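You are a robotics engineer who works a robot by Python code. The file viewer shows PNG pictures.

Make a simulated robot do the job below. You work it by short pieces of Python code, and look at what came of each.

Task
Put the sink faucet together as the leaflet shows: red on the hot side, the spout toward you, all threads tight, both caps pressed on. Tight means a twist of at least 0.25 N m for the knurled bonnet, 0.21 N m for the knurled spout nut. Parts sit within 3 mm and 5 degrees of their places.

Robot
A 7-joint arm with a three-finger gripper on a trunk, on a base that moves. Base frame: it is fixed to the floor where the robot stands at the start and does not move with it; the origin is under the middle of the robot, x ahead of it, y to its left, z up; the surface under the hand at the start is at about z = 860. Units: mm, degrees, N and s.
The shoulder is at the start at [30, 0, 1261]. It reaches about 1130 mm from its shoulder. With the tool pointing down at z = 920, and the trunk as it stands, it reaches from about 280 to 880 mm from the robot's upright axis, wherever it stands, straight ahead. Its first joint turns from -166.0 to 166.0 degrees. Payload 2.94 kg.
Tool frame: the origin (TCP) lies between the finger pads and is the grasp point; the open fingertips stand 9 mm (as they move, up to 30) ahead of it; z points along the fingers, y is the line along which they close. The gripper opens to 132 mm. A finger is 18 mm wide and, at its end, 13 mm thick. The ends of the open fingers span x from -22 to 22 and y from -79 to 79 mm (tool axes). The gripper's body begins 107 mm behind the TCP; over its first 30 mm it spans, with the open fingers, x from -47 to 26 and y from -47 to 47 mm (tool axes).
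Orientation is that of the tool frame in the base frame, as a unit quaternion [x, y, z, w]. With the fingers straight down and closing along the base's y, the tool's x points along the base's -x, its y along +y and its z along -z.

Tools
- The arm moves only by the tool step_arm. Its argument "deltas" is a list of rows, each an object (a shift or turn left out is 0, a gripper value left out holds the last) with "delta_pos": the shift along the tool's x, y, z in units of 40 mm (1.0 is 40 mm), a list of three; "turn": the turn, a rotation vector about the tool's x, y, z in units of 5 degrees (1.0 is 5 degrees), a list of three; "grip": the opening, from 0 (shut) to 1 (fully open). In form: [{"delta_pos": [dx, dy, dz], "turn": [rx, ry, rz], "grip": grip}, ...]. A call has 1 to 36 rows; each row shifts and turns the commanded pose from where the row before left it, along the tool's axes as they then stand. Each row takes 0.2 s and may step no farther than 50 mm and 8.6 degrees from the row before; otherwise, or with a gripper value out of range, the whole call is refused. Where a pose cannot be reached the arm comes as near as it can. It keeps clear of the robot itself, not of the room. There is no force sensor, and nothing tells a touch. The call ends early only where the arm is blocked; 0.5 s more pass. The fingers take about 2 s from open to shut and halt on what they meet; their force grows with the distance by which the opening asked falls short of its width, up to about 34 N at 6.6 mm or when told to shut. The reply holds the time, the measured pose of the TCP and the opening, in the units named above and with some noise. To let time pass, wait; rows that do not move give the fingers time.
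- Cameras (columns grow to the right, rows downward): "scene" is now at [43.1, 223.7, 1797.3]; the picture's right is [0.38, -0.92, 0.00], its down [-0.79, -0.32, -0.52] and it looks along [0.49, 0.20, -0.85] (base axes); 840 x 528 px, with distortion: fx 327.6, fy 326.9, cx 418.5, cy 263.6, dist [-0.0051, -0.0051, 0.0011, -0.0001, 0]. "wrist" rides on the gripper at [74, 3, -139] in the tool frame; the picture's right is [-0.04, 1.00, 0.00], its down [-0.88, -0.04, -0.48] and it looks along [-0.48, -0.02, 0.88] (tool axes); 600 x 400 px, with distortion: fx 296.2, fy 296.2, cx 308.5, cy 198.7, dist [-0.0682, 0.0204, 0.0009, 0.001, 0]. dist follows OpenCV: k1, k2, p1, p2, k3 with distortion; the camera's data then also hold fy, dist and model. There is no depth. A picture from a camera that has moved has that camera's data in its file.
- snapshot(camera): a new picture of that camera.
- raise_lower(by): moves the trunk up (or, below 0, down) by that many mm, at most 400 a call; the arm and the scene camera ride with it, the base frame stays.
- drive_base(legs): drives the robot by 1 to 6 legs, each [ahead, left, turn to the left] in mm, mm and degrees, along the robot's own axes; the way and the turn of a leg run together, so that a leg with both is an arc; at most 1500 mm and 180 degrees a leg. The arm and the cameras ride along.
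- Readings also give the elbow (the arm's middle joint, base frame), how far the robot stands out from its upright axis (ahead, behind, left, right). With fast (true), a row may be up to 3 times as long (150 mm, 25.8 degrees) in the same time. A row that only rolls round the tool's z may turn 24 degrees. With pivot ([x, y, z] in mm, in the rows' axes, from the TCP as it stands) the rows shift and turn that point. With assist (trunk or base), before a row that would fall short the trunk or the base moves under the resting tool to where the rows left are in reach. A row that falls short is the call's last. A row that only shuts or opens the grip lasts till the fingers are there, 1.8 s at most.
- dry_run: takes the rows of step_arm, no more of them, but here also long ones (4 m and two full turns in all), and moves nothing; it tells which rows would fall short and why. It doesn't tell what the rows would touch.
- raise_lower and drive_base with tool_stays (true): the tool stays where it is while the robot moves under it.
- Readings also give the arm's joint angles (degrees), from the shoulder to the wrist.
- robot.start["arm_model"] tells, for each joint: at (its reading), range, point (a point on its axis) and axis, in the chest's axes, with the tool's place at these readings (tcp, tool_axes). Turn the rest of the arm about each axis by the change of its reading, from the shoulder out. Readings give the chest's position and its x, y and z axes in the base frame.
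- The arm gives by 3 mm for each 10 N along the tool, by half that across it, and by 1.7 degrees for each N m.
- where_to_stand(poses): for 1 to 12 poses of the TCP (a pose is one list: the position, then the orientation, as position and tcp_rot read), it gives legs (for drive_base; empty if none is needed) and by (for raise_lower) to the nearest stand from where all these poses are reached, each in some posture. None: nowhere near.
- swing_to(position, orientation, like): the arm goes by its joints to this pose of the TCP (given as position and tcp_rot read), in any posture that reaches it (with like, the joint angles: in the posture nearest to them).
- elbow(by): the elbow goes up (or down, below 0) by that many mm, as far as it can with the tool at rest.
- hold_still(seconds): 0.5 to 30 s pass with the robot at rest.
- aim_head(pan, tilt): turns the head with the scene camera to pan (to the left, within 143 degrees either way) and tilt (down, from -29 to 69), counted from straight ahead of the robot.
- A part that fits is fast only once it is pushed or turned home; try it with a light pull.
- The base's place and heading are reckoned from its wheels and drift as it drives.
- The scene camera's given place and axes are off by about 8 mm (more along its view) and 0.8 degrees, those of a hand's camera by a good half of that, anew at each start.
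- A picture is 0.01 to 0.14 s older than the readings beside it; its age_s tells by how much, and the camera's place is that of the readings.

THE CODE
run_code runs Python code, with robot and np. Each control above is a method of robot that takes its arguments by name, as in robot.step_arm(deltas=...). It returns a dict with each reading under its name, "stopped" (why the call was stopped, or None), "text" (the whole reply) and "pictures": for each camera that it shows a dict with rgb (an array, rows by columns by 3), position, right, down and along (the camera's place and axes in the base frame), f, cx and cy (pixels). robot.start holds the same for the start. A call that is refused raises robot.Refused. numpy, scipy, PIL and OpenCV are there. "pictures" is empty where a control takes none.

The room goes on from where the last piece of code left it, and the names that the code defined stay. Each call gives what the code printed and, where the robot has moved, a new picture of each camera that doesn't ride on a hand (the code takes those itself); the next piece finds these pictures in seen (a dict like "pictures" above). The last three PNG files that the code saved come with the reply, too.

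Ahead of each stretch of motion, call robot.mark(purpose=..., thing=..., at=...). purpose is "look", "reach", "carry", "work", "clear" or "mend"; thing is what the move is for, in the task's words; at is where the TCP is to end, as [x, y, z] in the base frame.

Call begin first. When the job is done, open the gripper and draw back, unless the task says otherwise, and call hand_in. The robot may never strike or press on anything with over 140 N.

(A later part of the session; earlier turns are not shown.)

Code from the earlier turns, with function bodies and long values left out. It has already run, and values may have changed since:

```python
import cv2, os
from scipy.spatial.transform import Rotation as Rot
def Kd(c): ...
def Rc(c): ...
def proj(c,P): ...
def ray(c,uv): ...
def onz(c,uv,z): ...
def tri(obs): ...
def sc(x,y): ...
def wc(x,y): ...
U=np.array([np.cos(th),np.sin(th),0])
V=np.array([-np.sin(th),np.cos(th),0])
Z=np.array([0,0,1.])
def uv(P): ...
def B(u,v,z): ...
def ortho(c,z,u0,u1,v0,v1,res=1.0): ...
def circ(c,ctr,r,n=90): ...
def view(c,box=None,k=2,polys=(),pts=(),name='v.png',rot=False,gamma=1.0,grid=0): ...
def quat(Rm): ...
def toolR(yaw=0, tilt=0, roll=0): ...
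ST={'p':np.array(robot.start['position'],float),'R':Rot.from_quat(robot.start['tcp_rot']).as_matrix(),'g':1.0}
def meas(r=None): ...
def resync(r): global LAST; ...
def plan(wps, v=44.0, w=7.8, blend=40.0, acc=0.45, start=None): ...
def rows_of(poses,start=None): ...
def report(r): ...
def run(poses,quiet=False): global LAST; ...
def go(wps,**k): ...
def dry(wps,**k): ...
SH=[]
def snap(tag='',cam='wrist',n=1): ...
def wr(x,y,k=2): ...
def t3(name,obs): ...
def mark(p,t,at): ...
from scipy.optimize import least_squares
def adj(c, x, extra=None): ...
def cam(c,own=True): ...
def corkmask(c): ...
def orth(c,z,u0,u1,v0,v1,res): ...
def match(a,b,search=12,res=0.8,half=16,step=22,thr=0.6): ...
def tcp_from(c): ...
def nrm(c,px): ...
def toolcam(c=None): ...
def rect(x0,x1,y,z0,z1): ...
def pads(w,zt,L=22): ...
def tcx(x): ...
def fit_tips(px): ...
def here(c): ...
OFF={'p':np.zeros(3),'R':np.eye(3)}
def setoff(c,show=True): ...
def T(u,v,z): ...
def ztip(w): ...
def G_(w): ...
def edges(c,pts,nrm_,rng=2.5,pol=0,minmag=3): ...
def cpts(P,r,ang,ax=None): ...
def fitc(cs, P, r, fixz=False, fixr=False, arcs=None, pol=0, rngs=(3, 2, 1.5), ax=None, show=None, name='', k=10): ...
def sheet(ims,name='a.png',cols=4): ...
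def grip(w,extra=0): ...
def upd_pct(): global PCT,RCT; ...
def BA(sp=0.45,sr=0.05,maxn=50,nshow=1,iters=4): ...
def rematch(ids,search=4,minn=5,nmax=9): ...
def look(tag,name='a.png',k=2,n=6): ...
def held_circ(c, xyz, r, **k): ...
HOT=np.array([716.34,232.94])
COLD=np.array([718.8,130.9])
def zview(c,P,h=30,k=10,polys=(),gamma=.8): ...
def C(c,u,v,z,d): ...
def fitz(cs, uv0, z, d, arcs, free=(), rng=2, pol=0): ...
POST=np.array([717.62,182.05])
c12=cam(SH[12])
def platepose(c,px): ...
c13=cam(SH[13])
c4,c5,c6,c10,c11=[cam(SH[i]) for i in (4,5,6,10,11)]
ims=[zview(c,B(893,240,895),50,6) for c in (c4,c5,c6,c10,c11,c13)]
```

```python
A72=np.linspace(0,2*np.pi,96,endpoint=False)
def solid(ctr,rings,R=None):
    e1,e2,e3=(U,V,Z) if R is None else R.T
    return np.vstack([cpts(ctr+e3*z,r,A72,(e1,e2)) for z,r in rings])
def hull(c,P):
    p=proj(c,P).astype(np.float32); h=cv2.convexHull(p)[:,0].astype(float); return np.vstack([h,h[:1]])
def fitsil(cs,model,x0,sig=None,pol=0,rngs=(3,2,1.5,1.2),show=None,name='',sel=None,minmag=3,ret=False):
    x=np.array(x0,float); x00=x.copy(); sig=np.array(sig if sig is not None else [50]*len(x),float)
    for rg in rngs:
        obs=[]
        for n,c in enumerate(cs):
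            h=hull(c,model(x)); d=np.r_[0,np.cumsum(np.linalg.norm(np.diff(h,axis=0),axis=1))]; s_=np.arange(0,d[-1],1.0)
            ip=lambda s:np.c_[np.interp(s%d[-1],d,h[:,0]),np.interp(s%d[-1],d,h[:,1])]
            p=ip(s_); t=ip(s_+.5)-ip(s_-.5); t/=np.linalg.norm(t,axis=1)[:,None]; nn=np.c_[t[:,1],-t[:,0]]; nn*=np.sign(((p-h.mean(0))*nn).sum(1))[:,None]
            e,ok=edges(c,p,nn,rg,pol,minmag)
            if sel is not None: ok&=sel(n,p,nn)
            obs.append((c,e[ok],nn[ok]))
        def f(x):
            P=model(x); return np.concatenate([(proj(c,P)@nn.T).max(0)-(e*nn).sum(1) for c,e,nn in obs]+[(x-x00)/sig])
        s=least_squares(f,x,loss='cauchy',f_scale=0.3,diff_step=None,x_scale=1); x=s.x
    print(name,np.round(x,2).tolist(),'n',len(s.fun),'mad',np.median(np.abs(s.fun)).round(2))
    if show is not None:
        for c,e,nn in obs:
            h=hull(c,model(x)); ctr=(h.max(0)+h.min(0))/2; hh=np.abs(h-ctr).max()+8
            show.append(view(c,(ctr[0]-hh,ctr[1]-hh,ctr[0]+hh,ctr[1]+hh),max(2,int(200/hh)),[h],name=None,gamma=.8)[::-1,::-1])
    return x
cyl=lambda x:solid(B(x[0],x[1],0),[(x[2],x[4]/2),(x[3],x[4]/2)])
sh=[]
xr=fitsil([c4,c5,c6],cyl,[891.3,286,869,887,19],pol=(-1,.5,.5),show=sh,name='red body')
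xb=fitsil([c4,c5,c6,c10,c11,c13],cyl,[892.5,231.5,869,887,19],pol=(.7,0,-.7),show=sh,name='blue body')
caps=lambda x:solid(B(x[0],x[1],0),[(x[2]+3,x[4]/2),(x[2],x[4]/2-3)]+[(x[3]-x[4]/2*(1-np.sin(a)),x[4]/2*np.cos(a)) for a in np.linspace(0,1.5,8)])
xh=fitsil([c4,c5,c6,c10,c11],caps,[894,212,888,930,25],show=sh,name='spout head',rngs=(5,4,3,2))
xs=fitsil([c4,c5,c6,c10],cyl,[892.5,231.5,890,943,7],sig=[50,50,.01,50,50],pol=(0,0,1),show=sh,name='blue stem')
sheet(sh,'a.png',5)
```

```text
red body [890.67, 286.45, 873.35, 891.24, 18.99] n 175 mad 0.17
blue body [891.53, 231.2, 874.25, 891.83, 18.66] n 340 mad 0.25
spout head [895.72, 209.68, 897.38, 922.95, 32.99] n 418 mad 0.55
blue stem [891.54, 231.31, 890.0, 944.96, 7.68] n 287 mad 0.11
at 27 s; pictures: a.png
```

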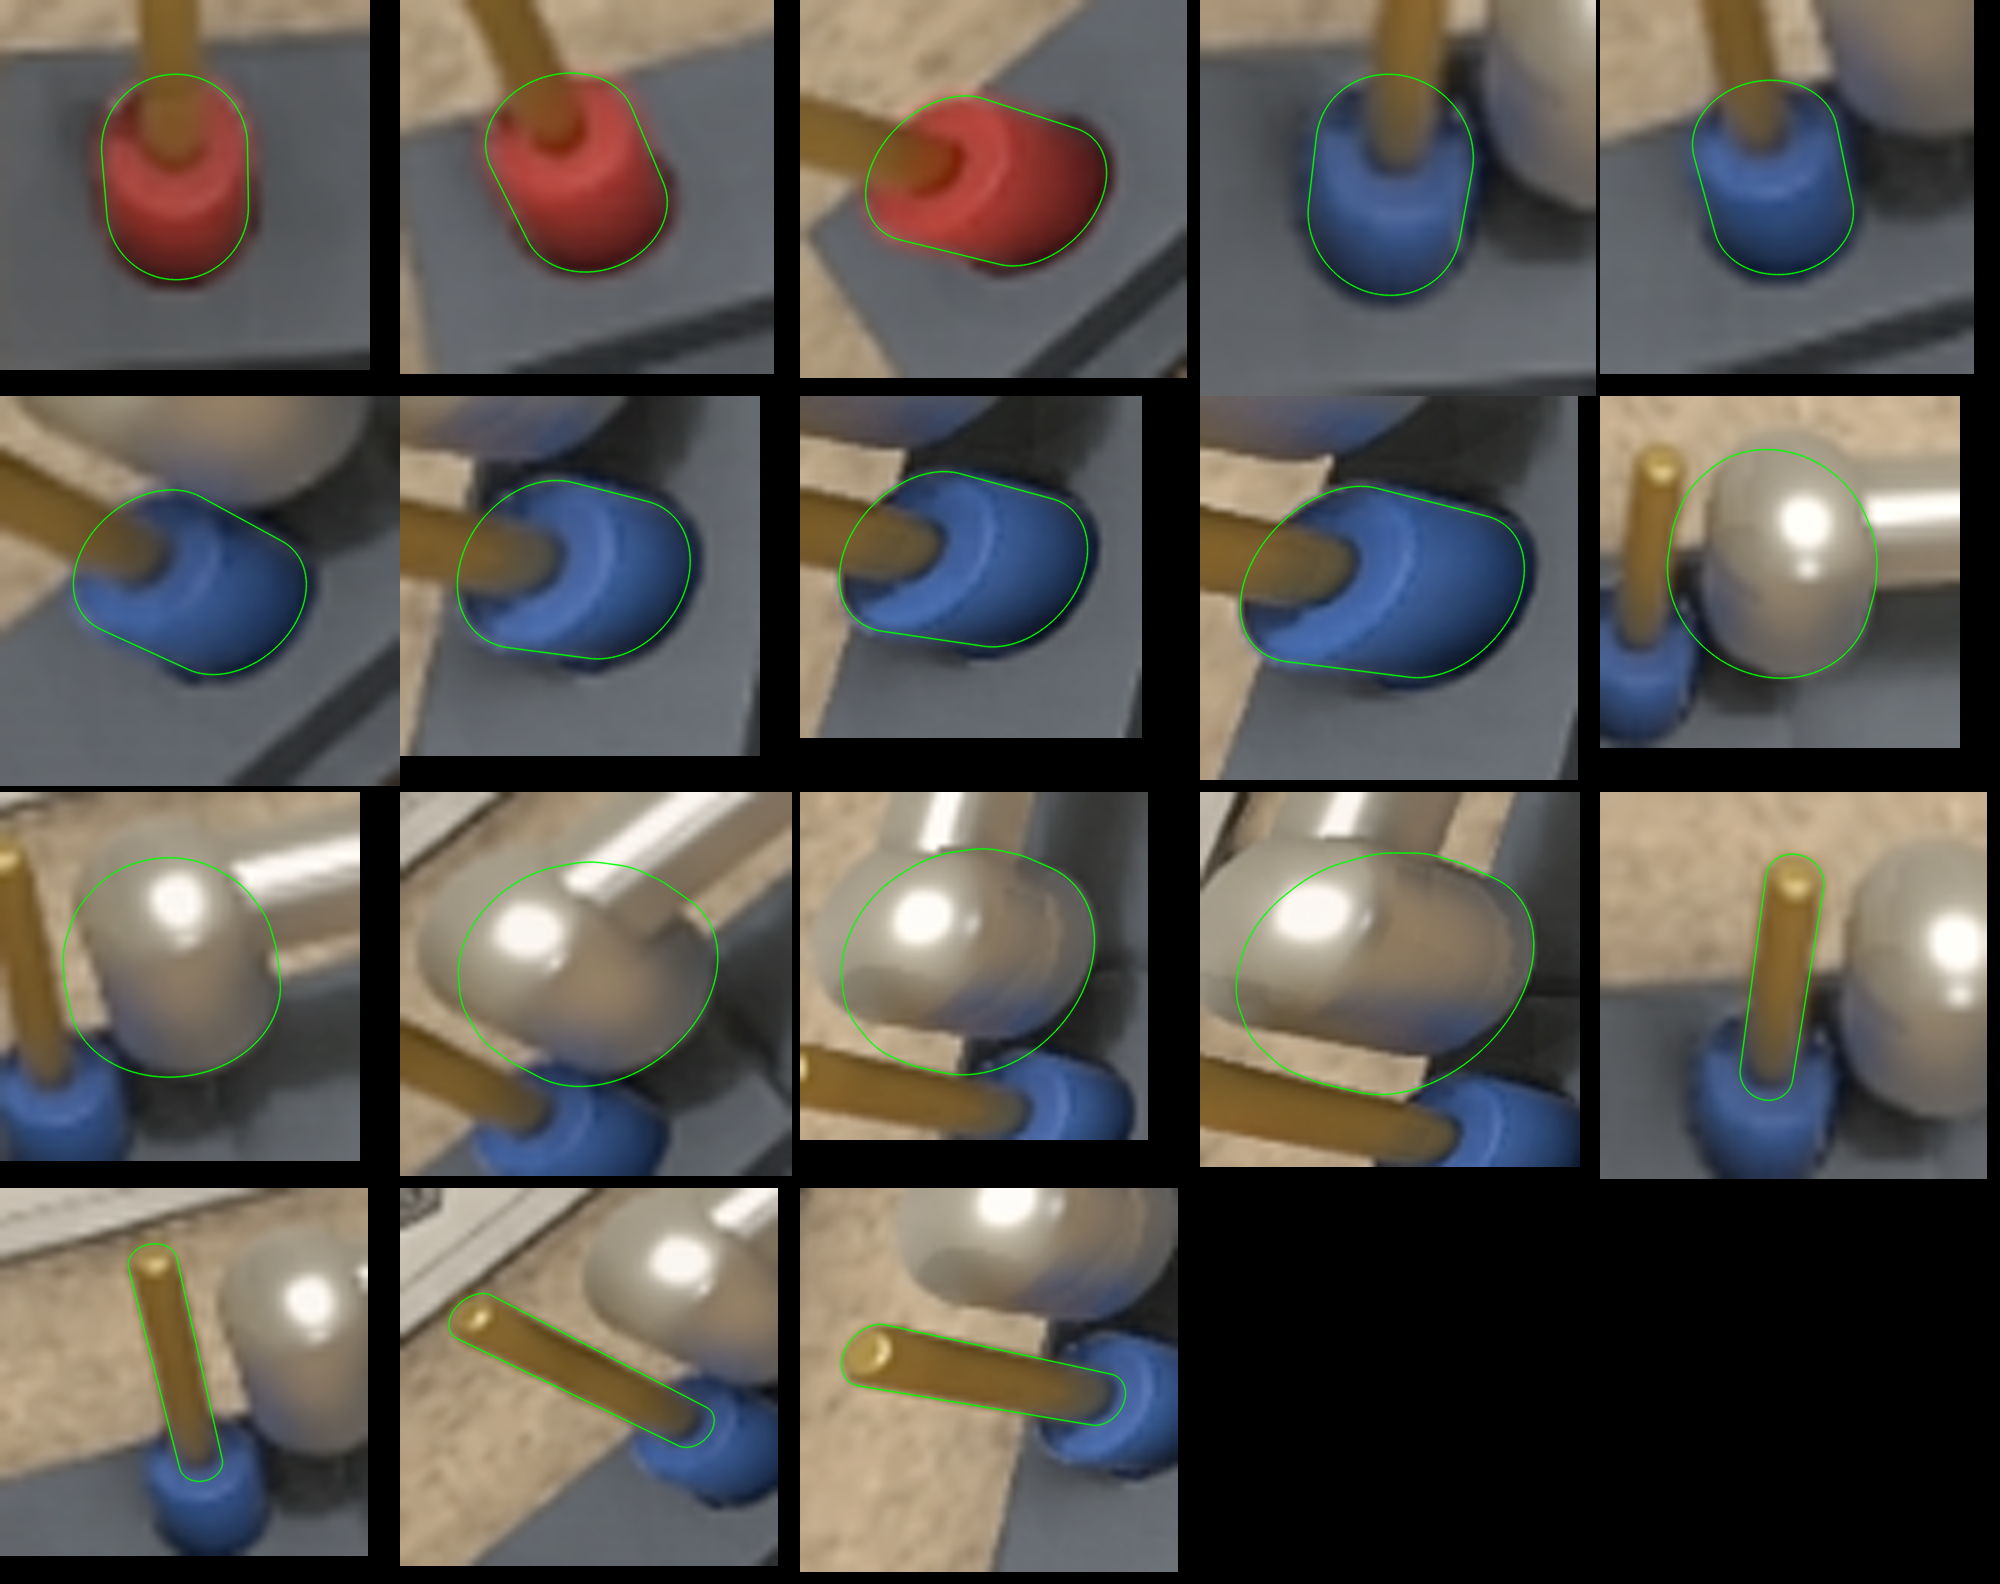

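```python
sh=[]
caps=lambda x:solid(B(x[0],x[1],0),[(x[2]+3,x[4]/2),(x[2],x[4]/2-3)]+[(x[3]-x[5]*(1-np.sin(a)),x[4]/2*np.cos(a)) for a in np.linspace(0,1.5,8)])
xh=fitsil([c4,c5,c6,c10,c11],caps,[895,207,892,932,26,10],sig=[9,9,9,9,2,2],show=sh,name='spout head',rngs=(2.5,2,1.5,1.5))
sheet(sh,'b.png',5)
mark('reach','red cartridge',B(890.7,286.4,912))
r=go([(T(717,215,1000),None,None),(T(770,275,1020),None,G_(48)),(T(890.7,286.4,990),toolR(-80),G_(36))],blend=30)
c=look('r1')
```

```text
spout head [891.92, 208.39, 899.18, 931.82, 27.24, 2.69] n 493 mad 0.36
t 30.1 uvz [892.5 286.2 989.2] err(uvz) [ 2.1  2.1 -0.8] rot err [-0.12, 0.3, -0.11] w 36.1 J [-10.2, 28.6, 29.0, 80.7, 0.0, 41.7, 90.4] stopped None
cam in tool [77.94, 2.7, -142.24] rot [0.44, -0.14, -0.33] table 858.19 sd [0.25, 0.32, 0.57, 0.02, 0.03, 0.03, 0.65] mad 0.15
  14 r1 ex [-0.09, -0.61, 0.38, -0.03, -0.07, 0.04] sd [0.24, 0.24, 0.17] links 541
true tcp [892.1, 285.65, 989.35] off [1.69, 1.49, -0.69] rot(u,v,z) [-0.07, 0.3, -0.07] reading off [ 2.1  2.1 -0.8]
at 30 s; pictures: scene, b.png, a.png
```

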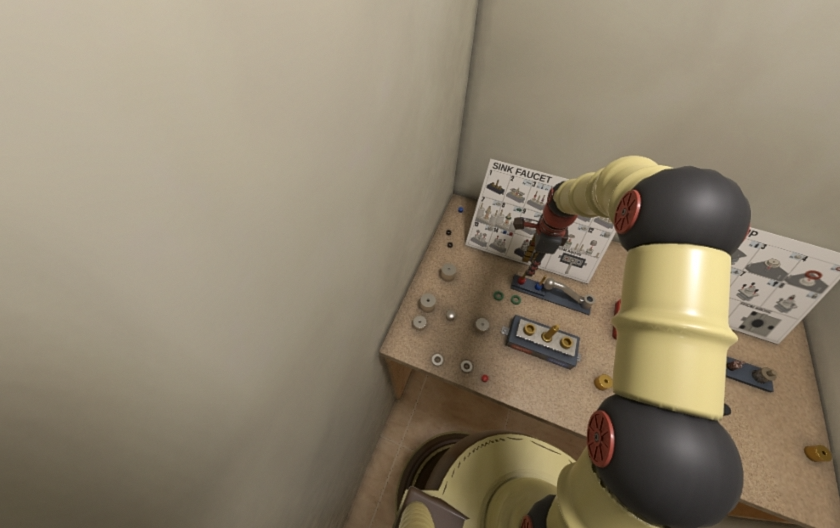

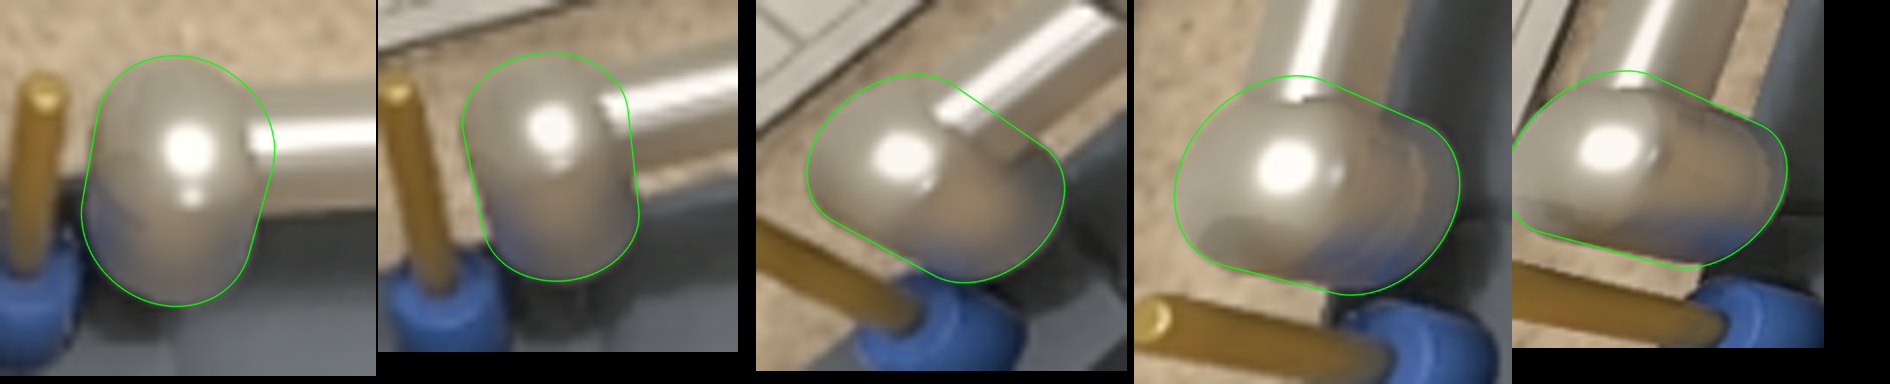

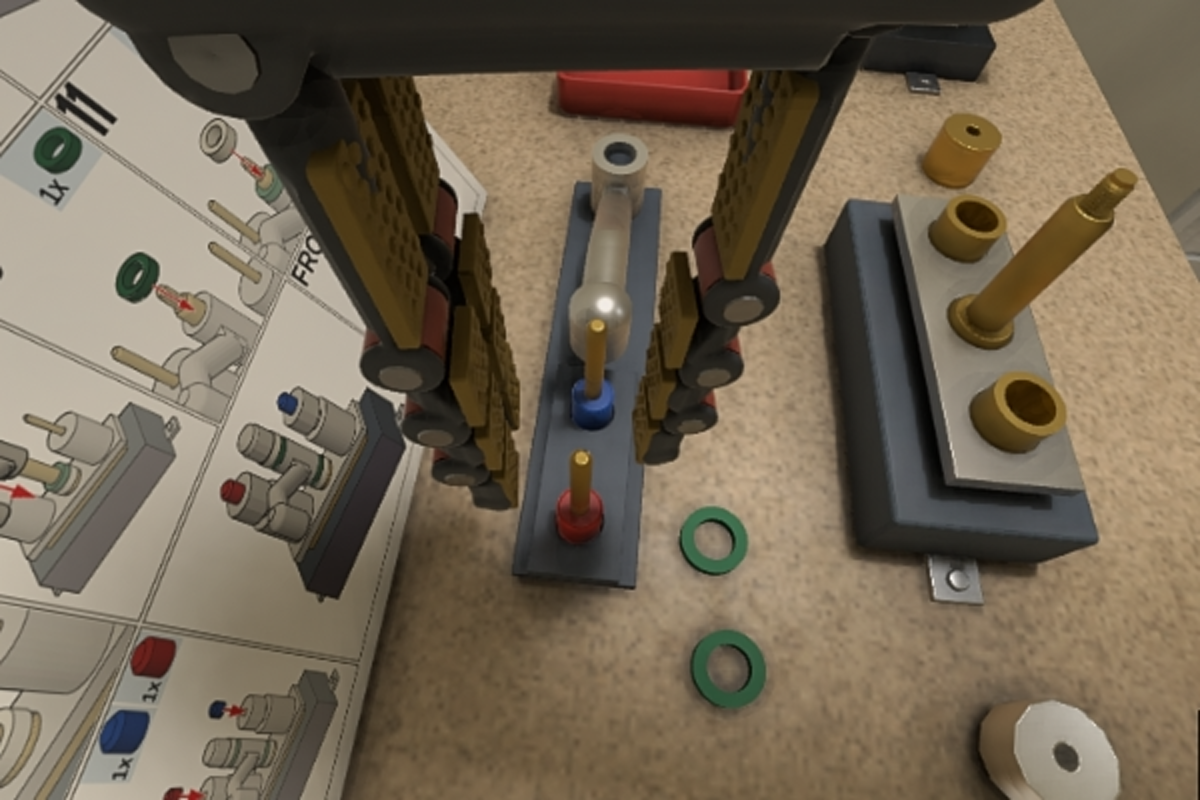

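```python
c4,c5,c6,c10,c11,c13,c14=[cam(SH[i]) for i in (4,5,6,10,11,13,14)]
sh=[]
xr=fitsil([c5,c6,c14],cyl,[890.7,286.4,873,891.5,19],pol=(-1,.5,.5),show=sh,name='red body')
xb=fitsil([c5,c6,c10,c11,c13,c14],cyl,[891.5,231.2,874,891.5,19],pol=(.7,0,-.7),name='blue body')
fitc([c5,c6,c14],B(*HOT,932),14.5,name='hot',rngs=(2,1.5,1),show=sh);fitc([c5,c6,c14],B(*COLD,932),14.5,name='cold',rngs=(2,1.5,1),show=sh)
sheet(sh,'b.png',5)
r=go([(T(xr[0],xr[1],912),None,G_(32))],v=30)
r=grip(10)
c=look('r2',k=3)
```

```text
red body [890.61, 286.35, 873.93, 891.01, 19.49] n 184 mad 0.22
blue body [891.83, 231.22, 876.7, 891.48, 18.82] n 368 mad 0.26
hot uvz [716.66, 233.22, 932.22] dia 29.05 n 215 mad 0.1
cold uvz [719.08, 131.2, 932.22] dia 29.06 n 212 mad 0.09
t 31.3 uvz [890.3 287.8 912.8] err(uvz) [1.3 3.  0.1] rot err [-0.12, 0.3, -0.11] w 32.0 J [-10.4, 34.7, 31.6, 78.2, 0.0, 35.5, 90.6] stopped None
t 32.4 uvz [890.2 287.9 913.2] err(uvz) [1.3 3.  0.5] rot err [-0.16, 0.2, -0.11] w 18.9 J [-10.5, 34.7, 31.5, 78.2, -0.1, 35.6, 90.7] stopped None
cam in tool [78.01, 2.69, -142.27] rot [0.43, -0.15, -0.33] table 858.28 sd [0.24, 0.31, 0.56, 0.02, 0.03, 0.03, 0.64] mad 0.16
  15 r2 ex [-0.04, 0.22, -0.06, -0.05, 0.01, 0.03] sd [0.21, 0.22, 0.16] links 204
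true tcp [890.36, 287.89, 913.26] off [1.45, 3.04, 0.57] rot(u,v,z) [-0.09, 0.26, -0.08] reading off [1.3 3.  0.5]
at 32 s; pictures: scene, b.png, a.png
```

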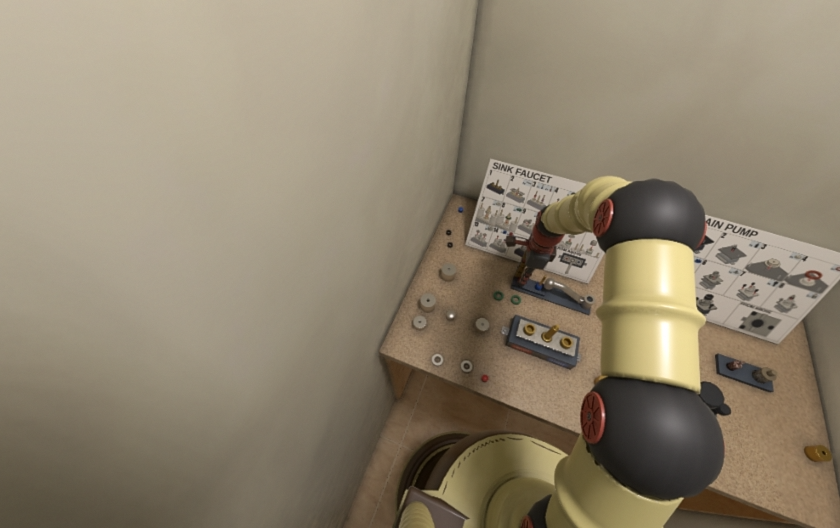

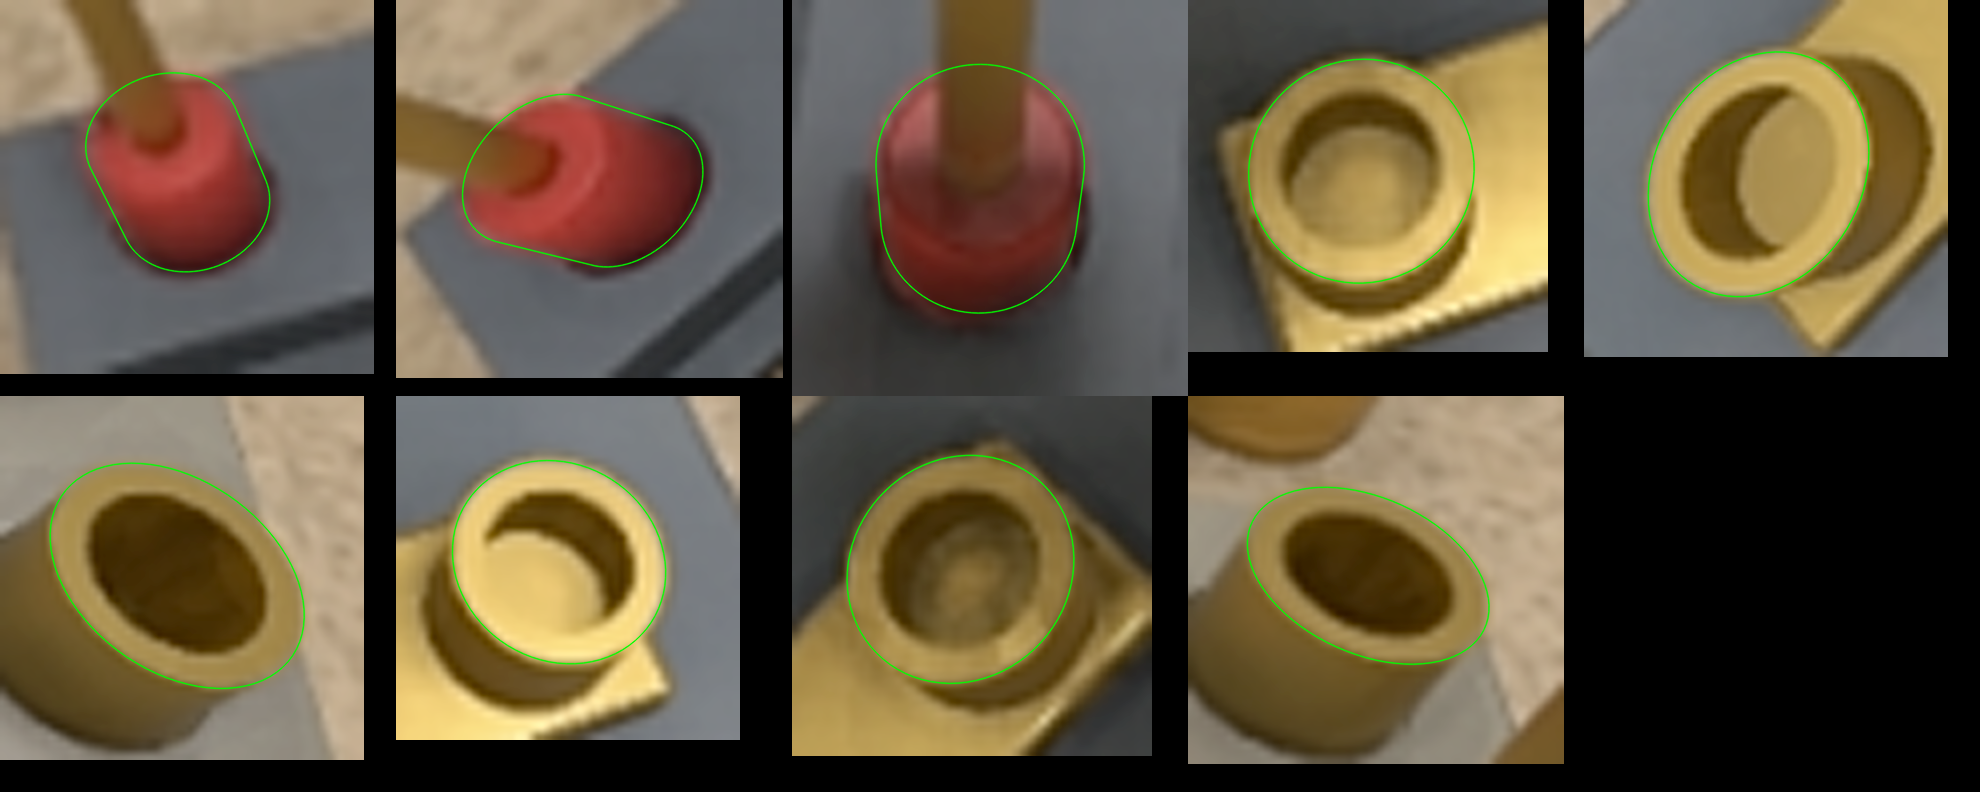

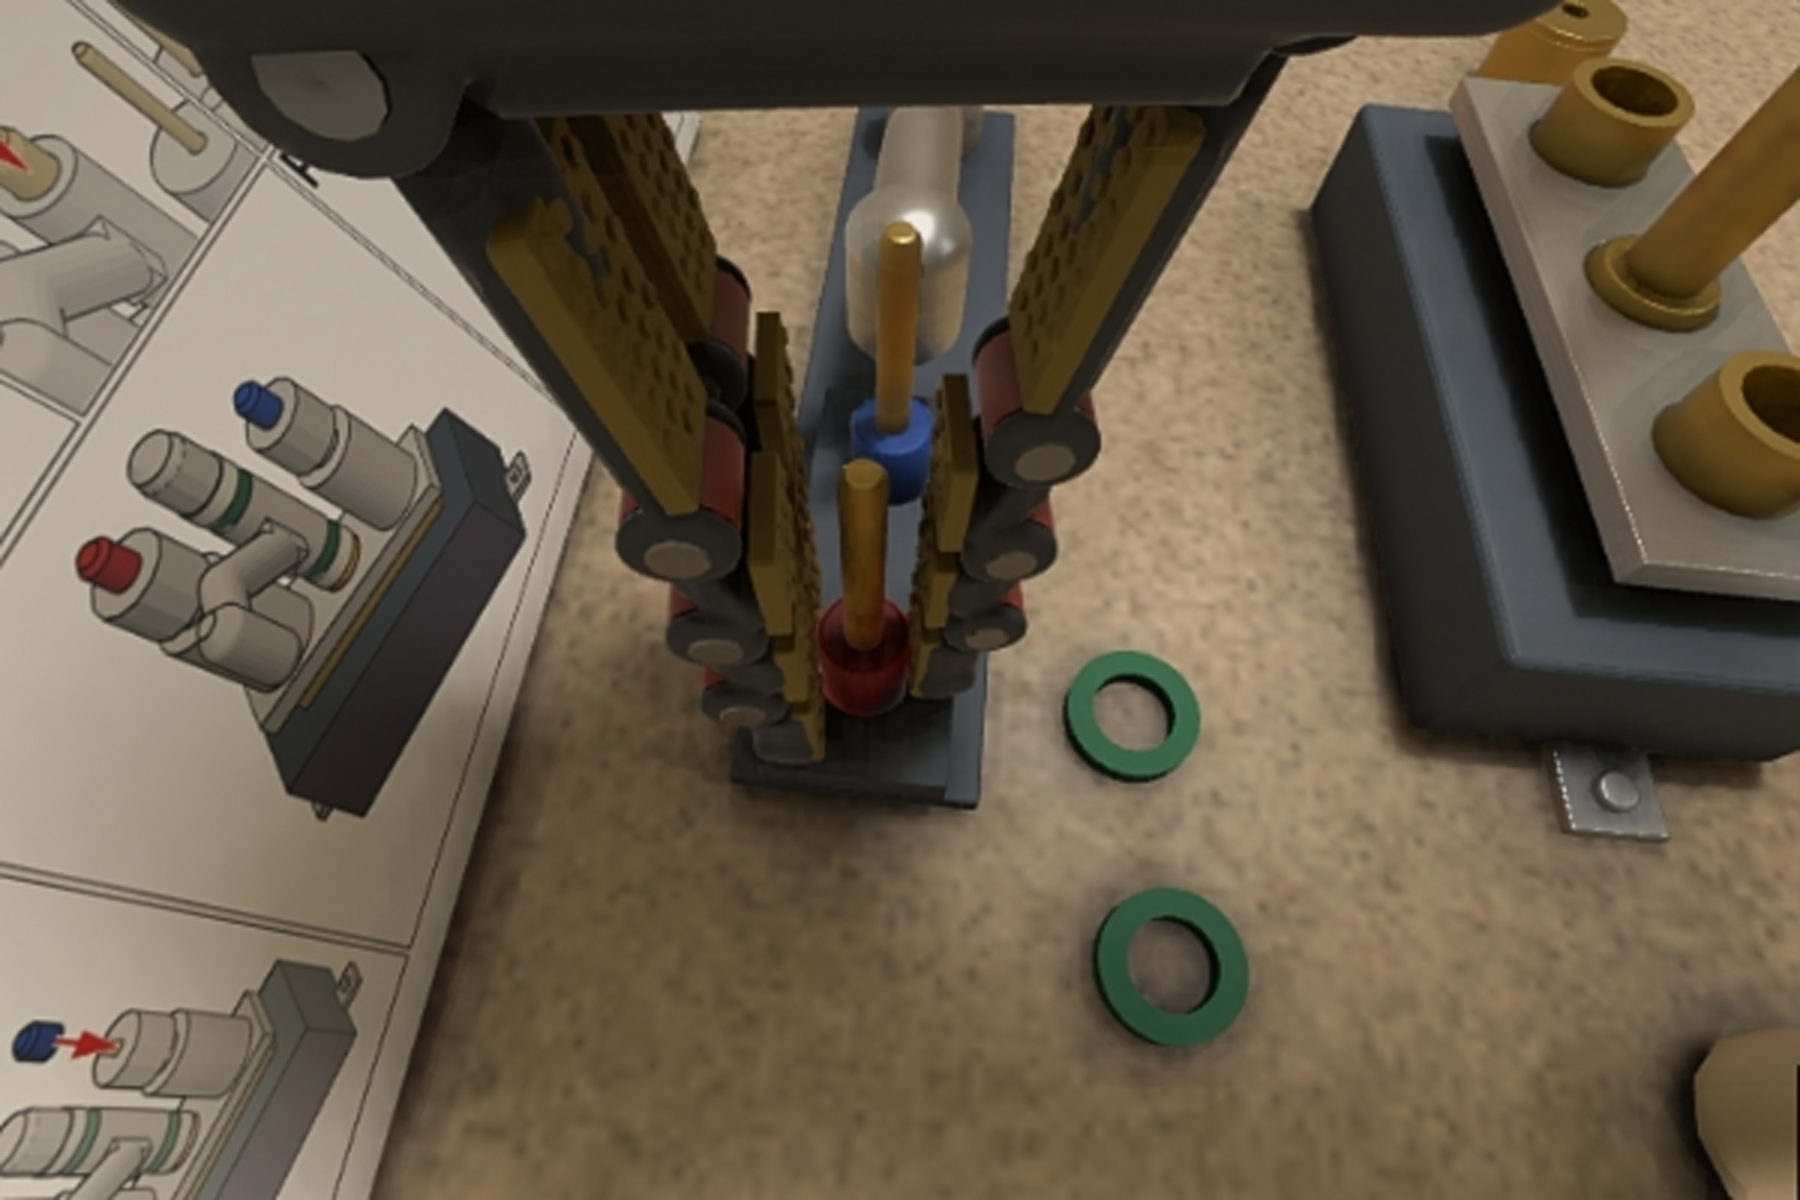

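```python
HOT=np.array([716.65,233.2]); COLD=np.array([719.05,131.2]); POST=np.array([717.85,182.2])
mark('carry','red cartridge',B(*HOT,968))
p1=T(890.6,286.6,960)
OFF['p']=B(0.6,2.6,-0.5)
r=go([(p1,None,None,22),(T(860,277,1012),None,None),(T(*HOT,1020),None,None),(T(*HOT,993),None,None,20)],blend=25)
c=look('r3',k=3)
```

```text
t 34.9 uvz [716.1 233.6 992.3] err(uvz) [ 0.   3.  -1.2] rot err [-0.15, -0.06, -0.11] w 18.9 J [-7.7, 7.3, 38.9, 106.8, -0.2, 26.8, 88.0] stopped None
cam in tool [78.0, 2.72, -142.27] rot [0.43, -0.15, -0.34] table 858.36 sd [0.24, 0.31, 0.56, 0.02, 0.02, 0.03, 0.63] mad 0.15
  16 r3 ex [0.69, 0.77, -0.43, -0.03, 0.07, 0.01] sd [0.16, 0.17, 0.15] links 1186
true tcp [716.58, 233.28, 991.89] off [0.53, 2.68, -1.61] rot(u,v,z) [-0.14, 0.07, -0.07] reading off [ 0.   3.  -1.2]
at 35 s; pictures: scene, a.png
```

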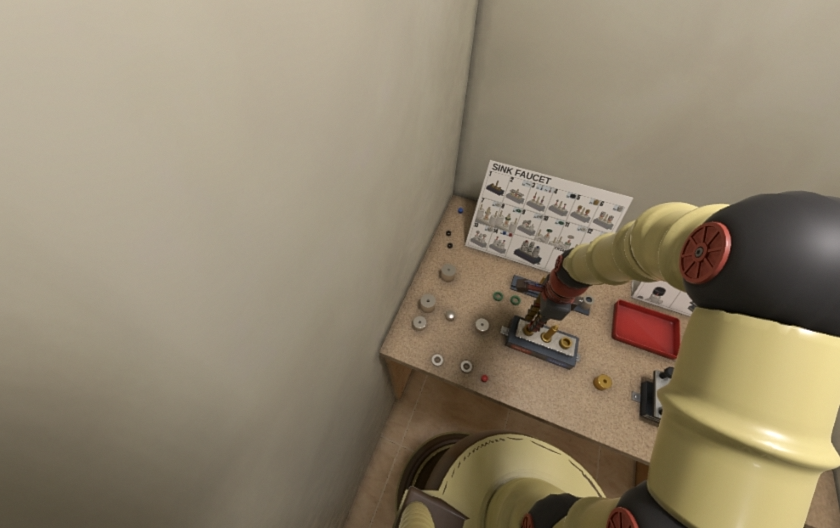

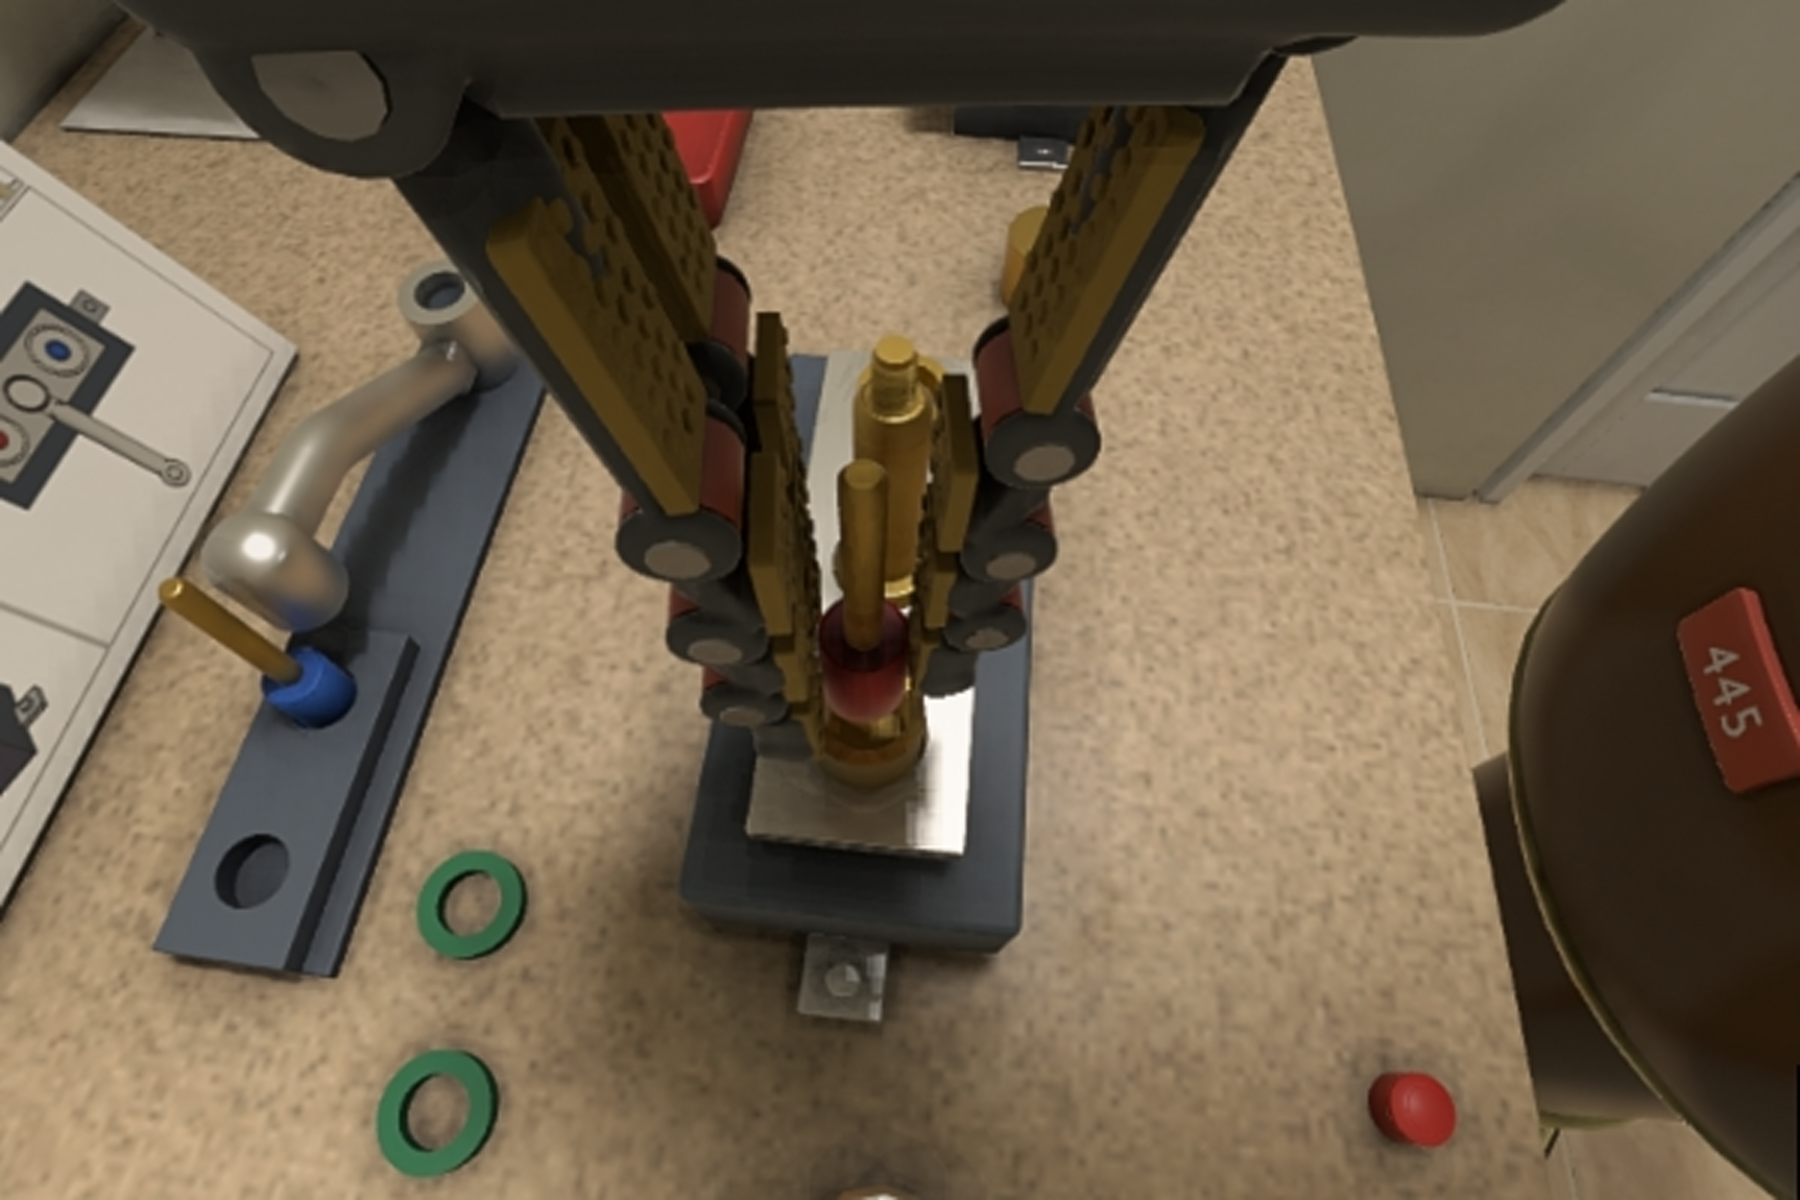

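```python
def tview(c):
    d=toolcam(); d['rgb']=c['rgb']; d.pop('_sp',None); return d
I3=np.eye(3)
def tcyl(x): return solid(np.array([x[0],x[1],0.]),[(x[2],x[4]/2),(x[3],x[4]/2)],I3)
c16=cam(SH[16]); t=tview(SH[16]); sh=[]
P,rr=fitc([c16],B(890.6,286.4,870),10.5,fixz=True,show=sh,name='rack hole')
fitz([c16],uv(P)[:2],863,2*rr,[[(-60,50)]])
x=fitsil([t],tcyl,[0,0.3,22,49,19],sig=[5,5,.01,5,.3],pol=(-.6,1,0),show=sh,name='body',minmag=1.5)
x=fitsil([t],tcyl,[0,0.3,-31.5,22,7.8],sig=[5,5,.01,.01,.3],show=sh,name='stem',rngs=(1.5,1.2,1))
def TC(x,y,z,d): return proj(toolcam(),cpts(np.array([x,y,z],float),d/2,np.linspace(0,2*np.pi,60),(I3[0],I3[1])))
sh.append(view(SH[16],(280,130,345,255),6,[TC(0,0.3,22,19),TC(0,0.3,50,19),TC(0,.3,-31.5,7.5),C(c16,*HOT,932.2,20.7),C(c16,*HOT,932.2,29)],name=None,gamma=.6,rot=True))
sh.append(view(SH[16],(280,130,345,255),6,name=None,gamma=.6,rot=True))
sheet(sh,'a.png',5)
```

```text
rack hole uvz [893.21, 285.95, 870.0] dia 21.96 n 74 mad 0.05
z 860.47 dia 21.96 mad 0.06 29
body [-2.31, 0.44, 22.0, 46.53, 18.62] n 97 mad 0.2
stem [-2.0, 0.45, -31.5, 22.0, 7.88] n 137 mad 0.14
at 35 s; pictures: a.png
```

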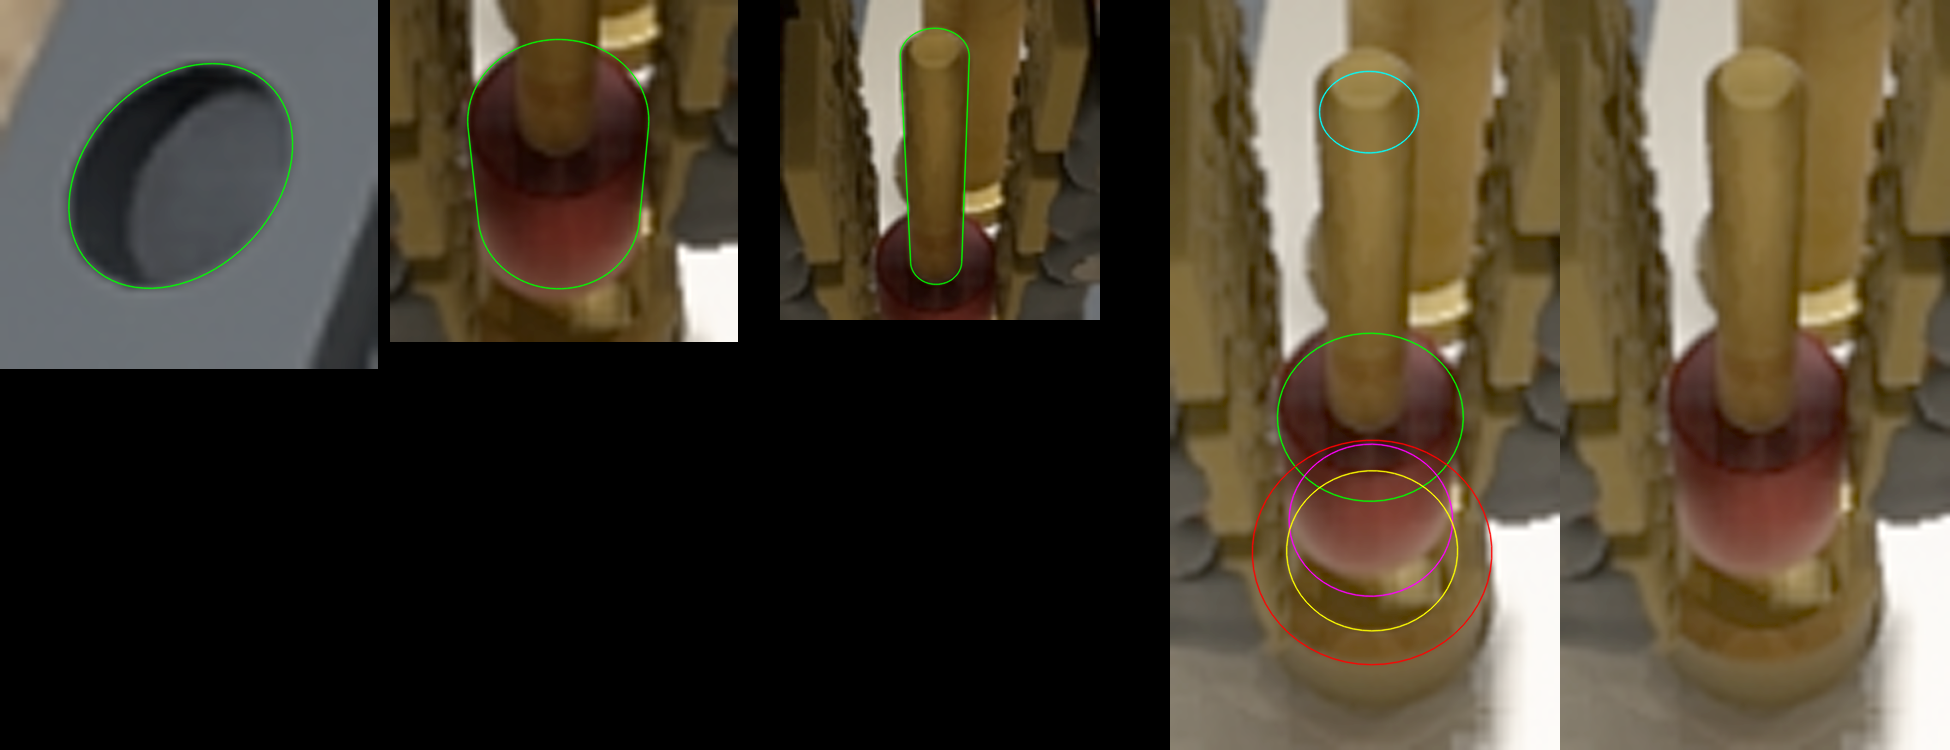

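```python
def aim(uv2,z,held,R=None):
    # command that puts the held point (tool x,y,z) on the axis uv2 with the TCP at height z
    R=ST['R'] if R is None else R
    d=OFF['R']@R@np.array(held,float); P=B(uv2[0],uv2[1],z)-d*[1,1,0]
    return P-OFF['p']
def resid(c,uv2,held):
    p,R=here(c); q=uv(p+R@np.array(held,float)); print('held point at',np.round(q,2).tolist(),'miss',np.round(q[:2]-uv2,2).tolist()); return q
held=(-1.7,0.45,49.5)
r=go([(aim(HOT,983.5,held),None,None)],v=6)
c=look('r4',k=3); resid(c,HOT,held)
```

```text
t 35.9 uvz [717.1 235.4 984.2] err(uvz) [ 1.6  3.2 -0.9] rot err [-0.15, -0.06, -0.11] w 18.9 J [-8.0, 8.2, 39.4, 106.3, -0.2, 26.0, 88.4] stopped None
cam in tool [77.97, 2.73, -142.24] rot [0.43, -0.16, -0.34] table 858.42 sd [0.24, 0.31, 0.56, 0.02, 0.02, 0.03, 0.63] mad 0.15
  17 r4 ex [0.02, -0.39, -1.37, -0.02, 0.03, -0.01] sd [0.16, 0.16, 0.14] links 1324
true tcp [716.37, 235.2, 983.39] off [0.92, 2.96, -1.72] rot(u,v,z) [-0.16, 0.09, -0.09] reading off [ 1.6  3.2 -0.9]
held point at [717.03, 233.47, 933.89] miss [0.38, 0.27]
at 36 s; pictures: scene, a.png
```

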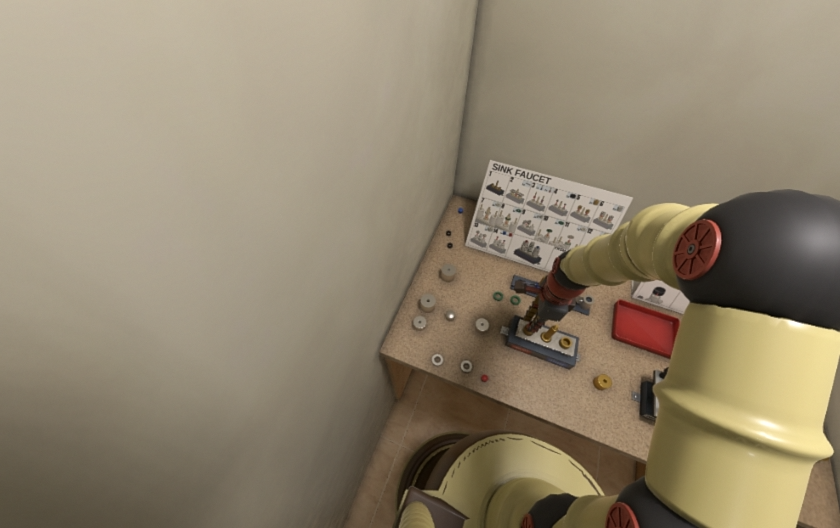

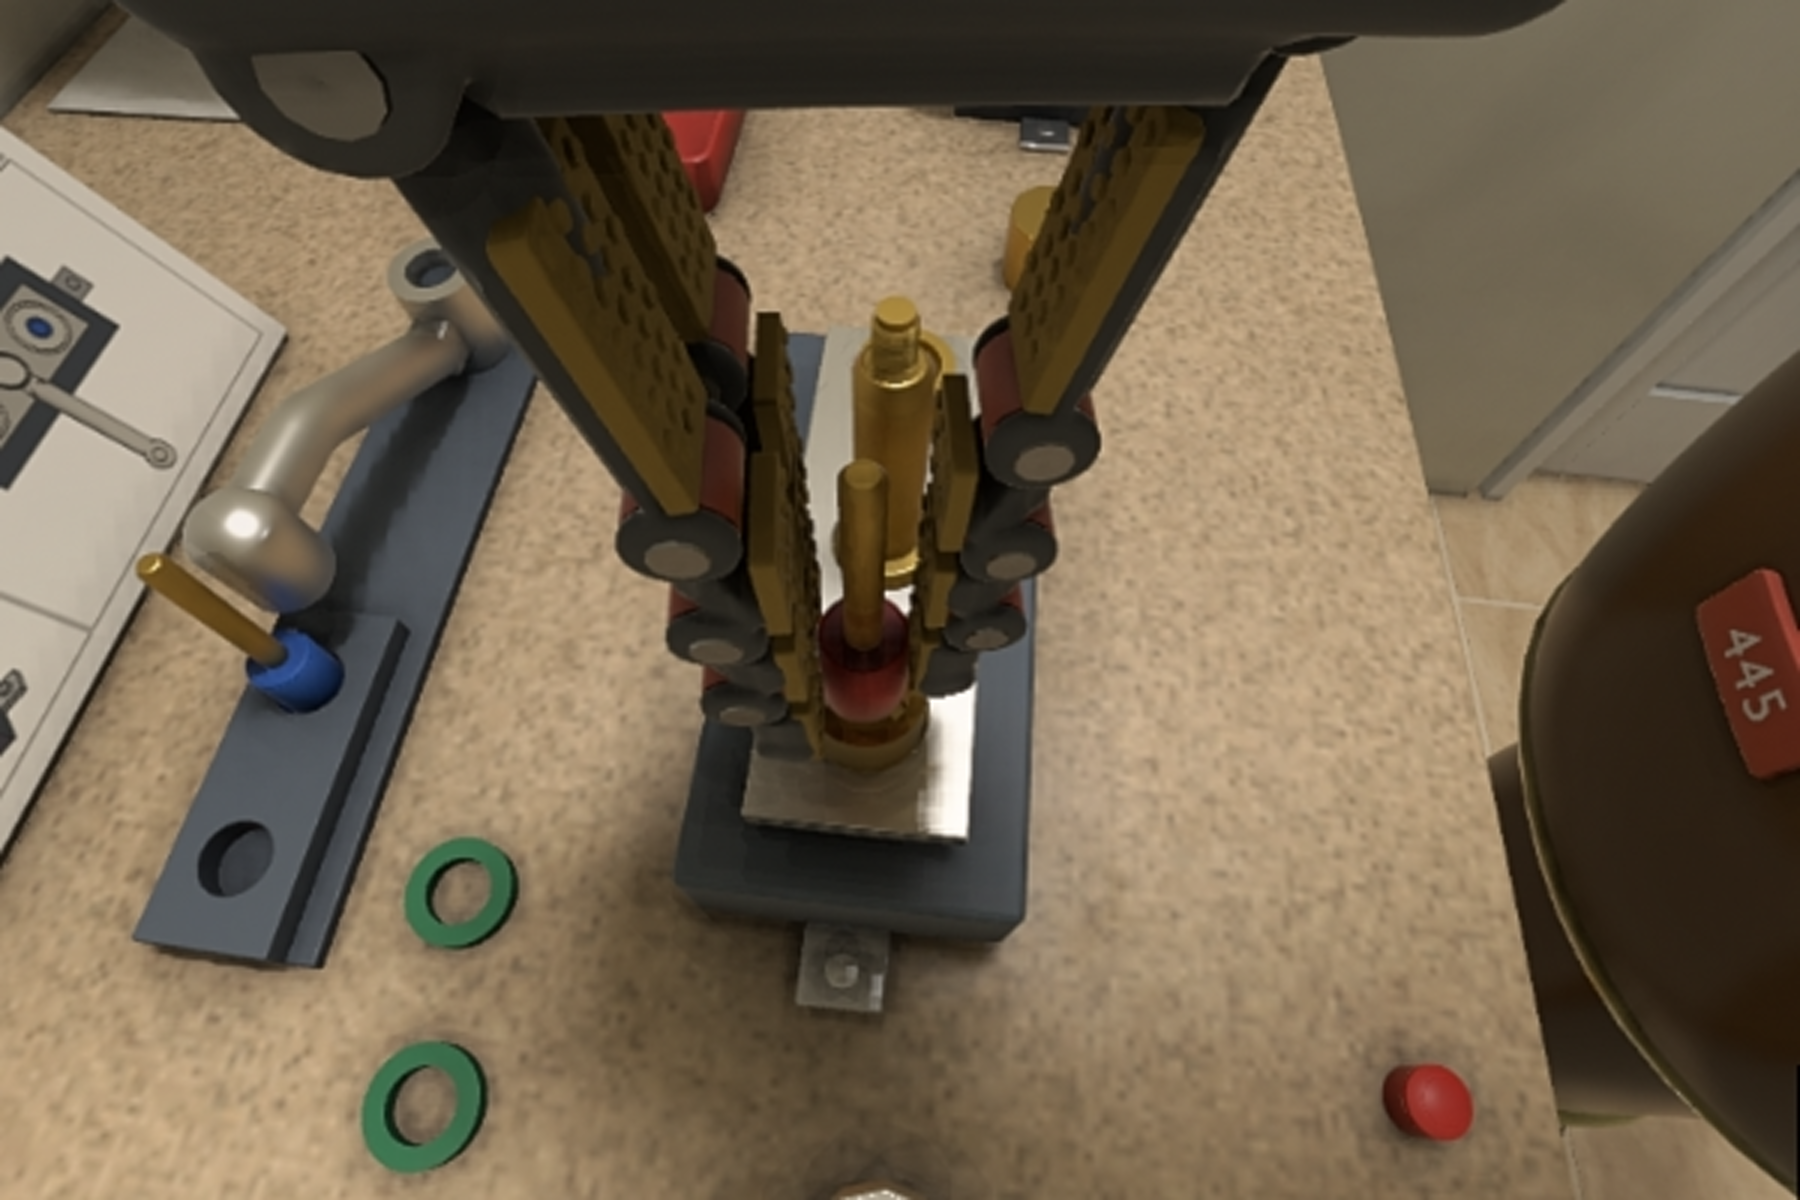

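```python
r=go([(aim(HOT,980,held),None,None),(aim(HOT,965.5,held),None,None)],v=7)
c=look('r5',k=3); resid(c,HOT,held)
t=tview(c); x=fitsil([t],tcyl,[-2,0.45,-31.5,22,7.8],sig=[5,5,.01,.01,.3],name='stem',rngs=(1.5,1.2,1))
```

```text
t 36.9 uvz [715.6 234.8 966.9] err(uvz) [ 0.6  2.8 -0.3] rot err [-0.15, -0.06, -0.11] w 18.9 J [-7.9, 9.7, 40.4, 105.7, -0.2, 24.0, 88.2] stopped None
cam in tool [77.98, 2.74, -142.27] rot [0.43, -0.16, -0.34] table 858.42 sd [0.24, 0.31, 0.56, 0.02, 0.02, 0.03, 0.63] mad 0.15
  18 r5 ex [0.57, 0.05, -0.07, -0.01, 0.04, 0.01] sd [0.14, 0.15, 0.13] links 1304
true tcp [715.82, 234.74, 967.06] off [0.75, 2.77, -0.16] rot(u,v,z) [-0.14, 0.07, -0.06] reading off [ 0.6  2.8 -0.3]
held point at [716.49, 233.02, 917.56] miss [-0.16, -0.18]
stem [-2.05, 0.47, -31.5, 22.0, 7.89] n 145 mad 0.16
at 37 s; pictures: scene, a.png
```

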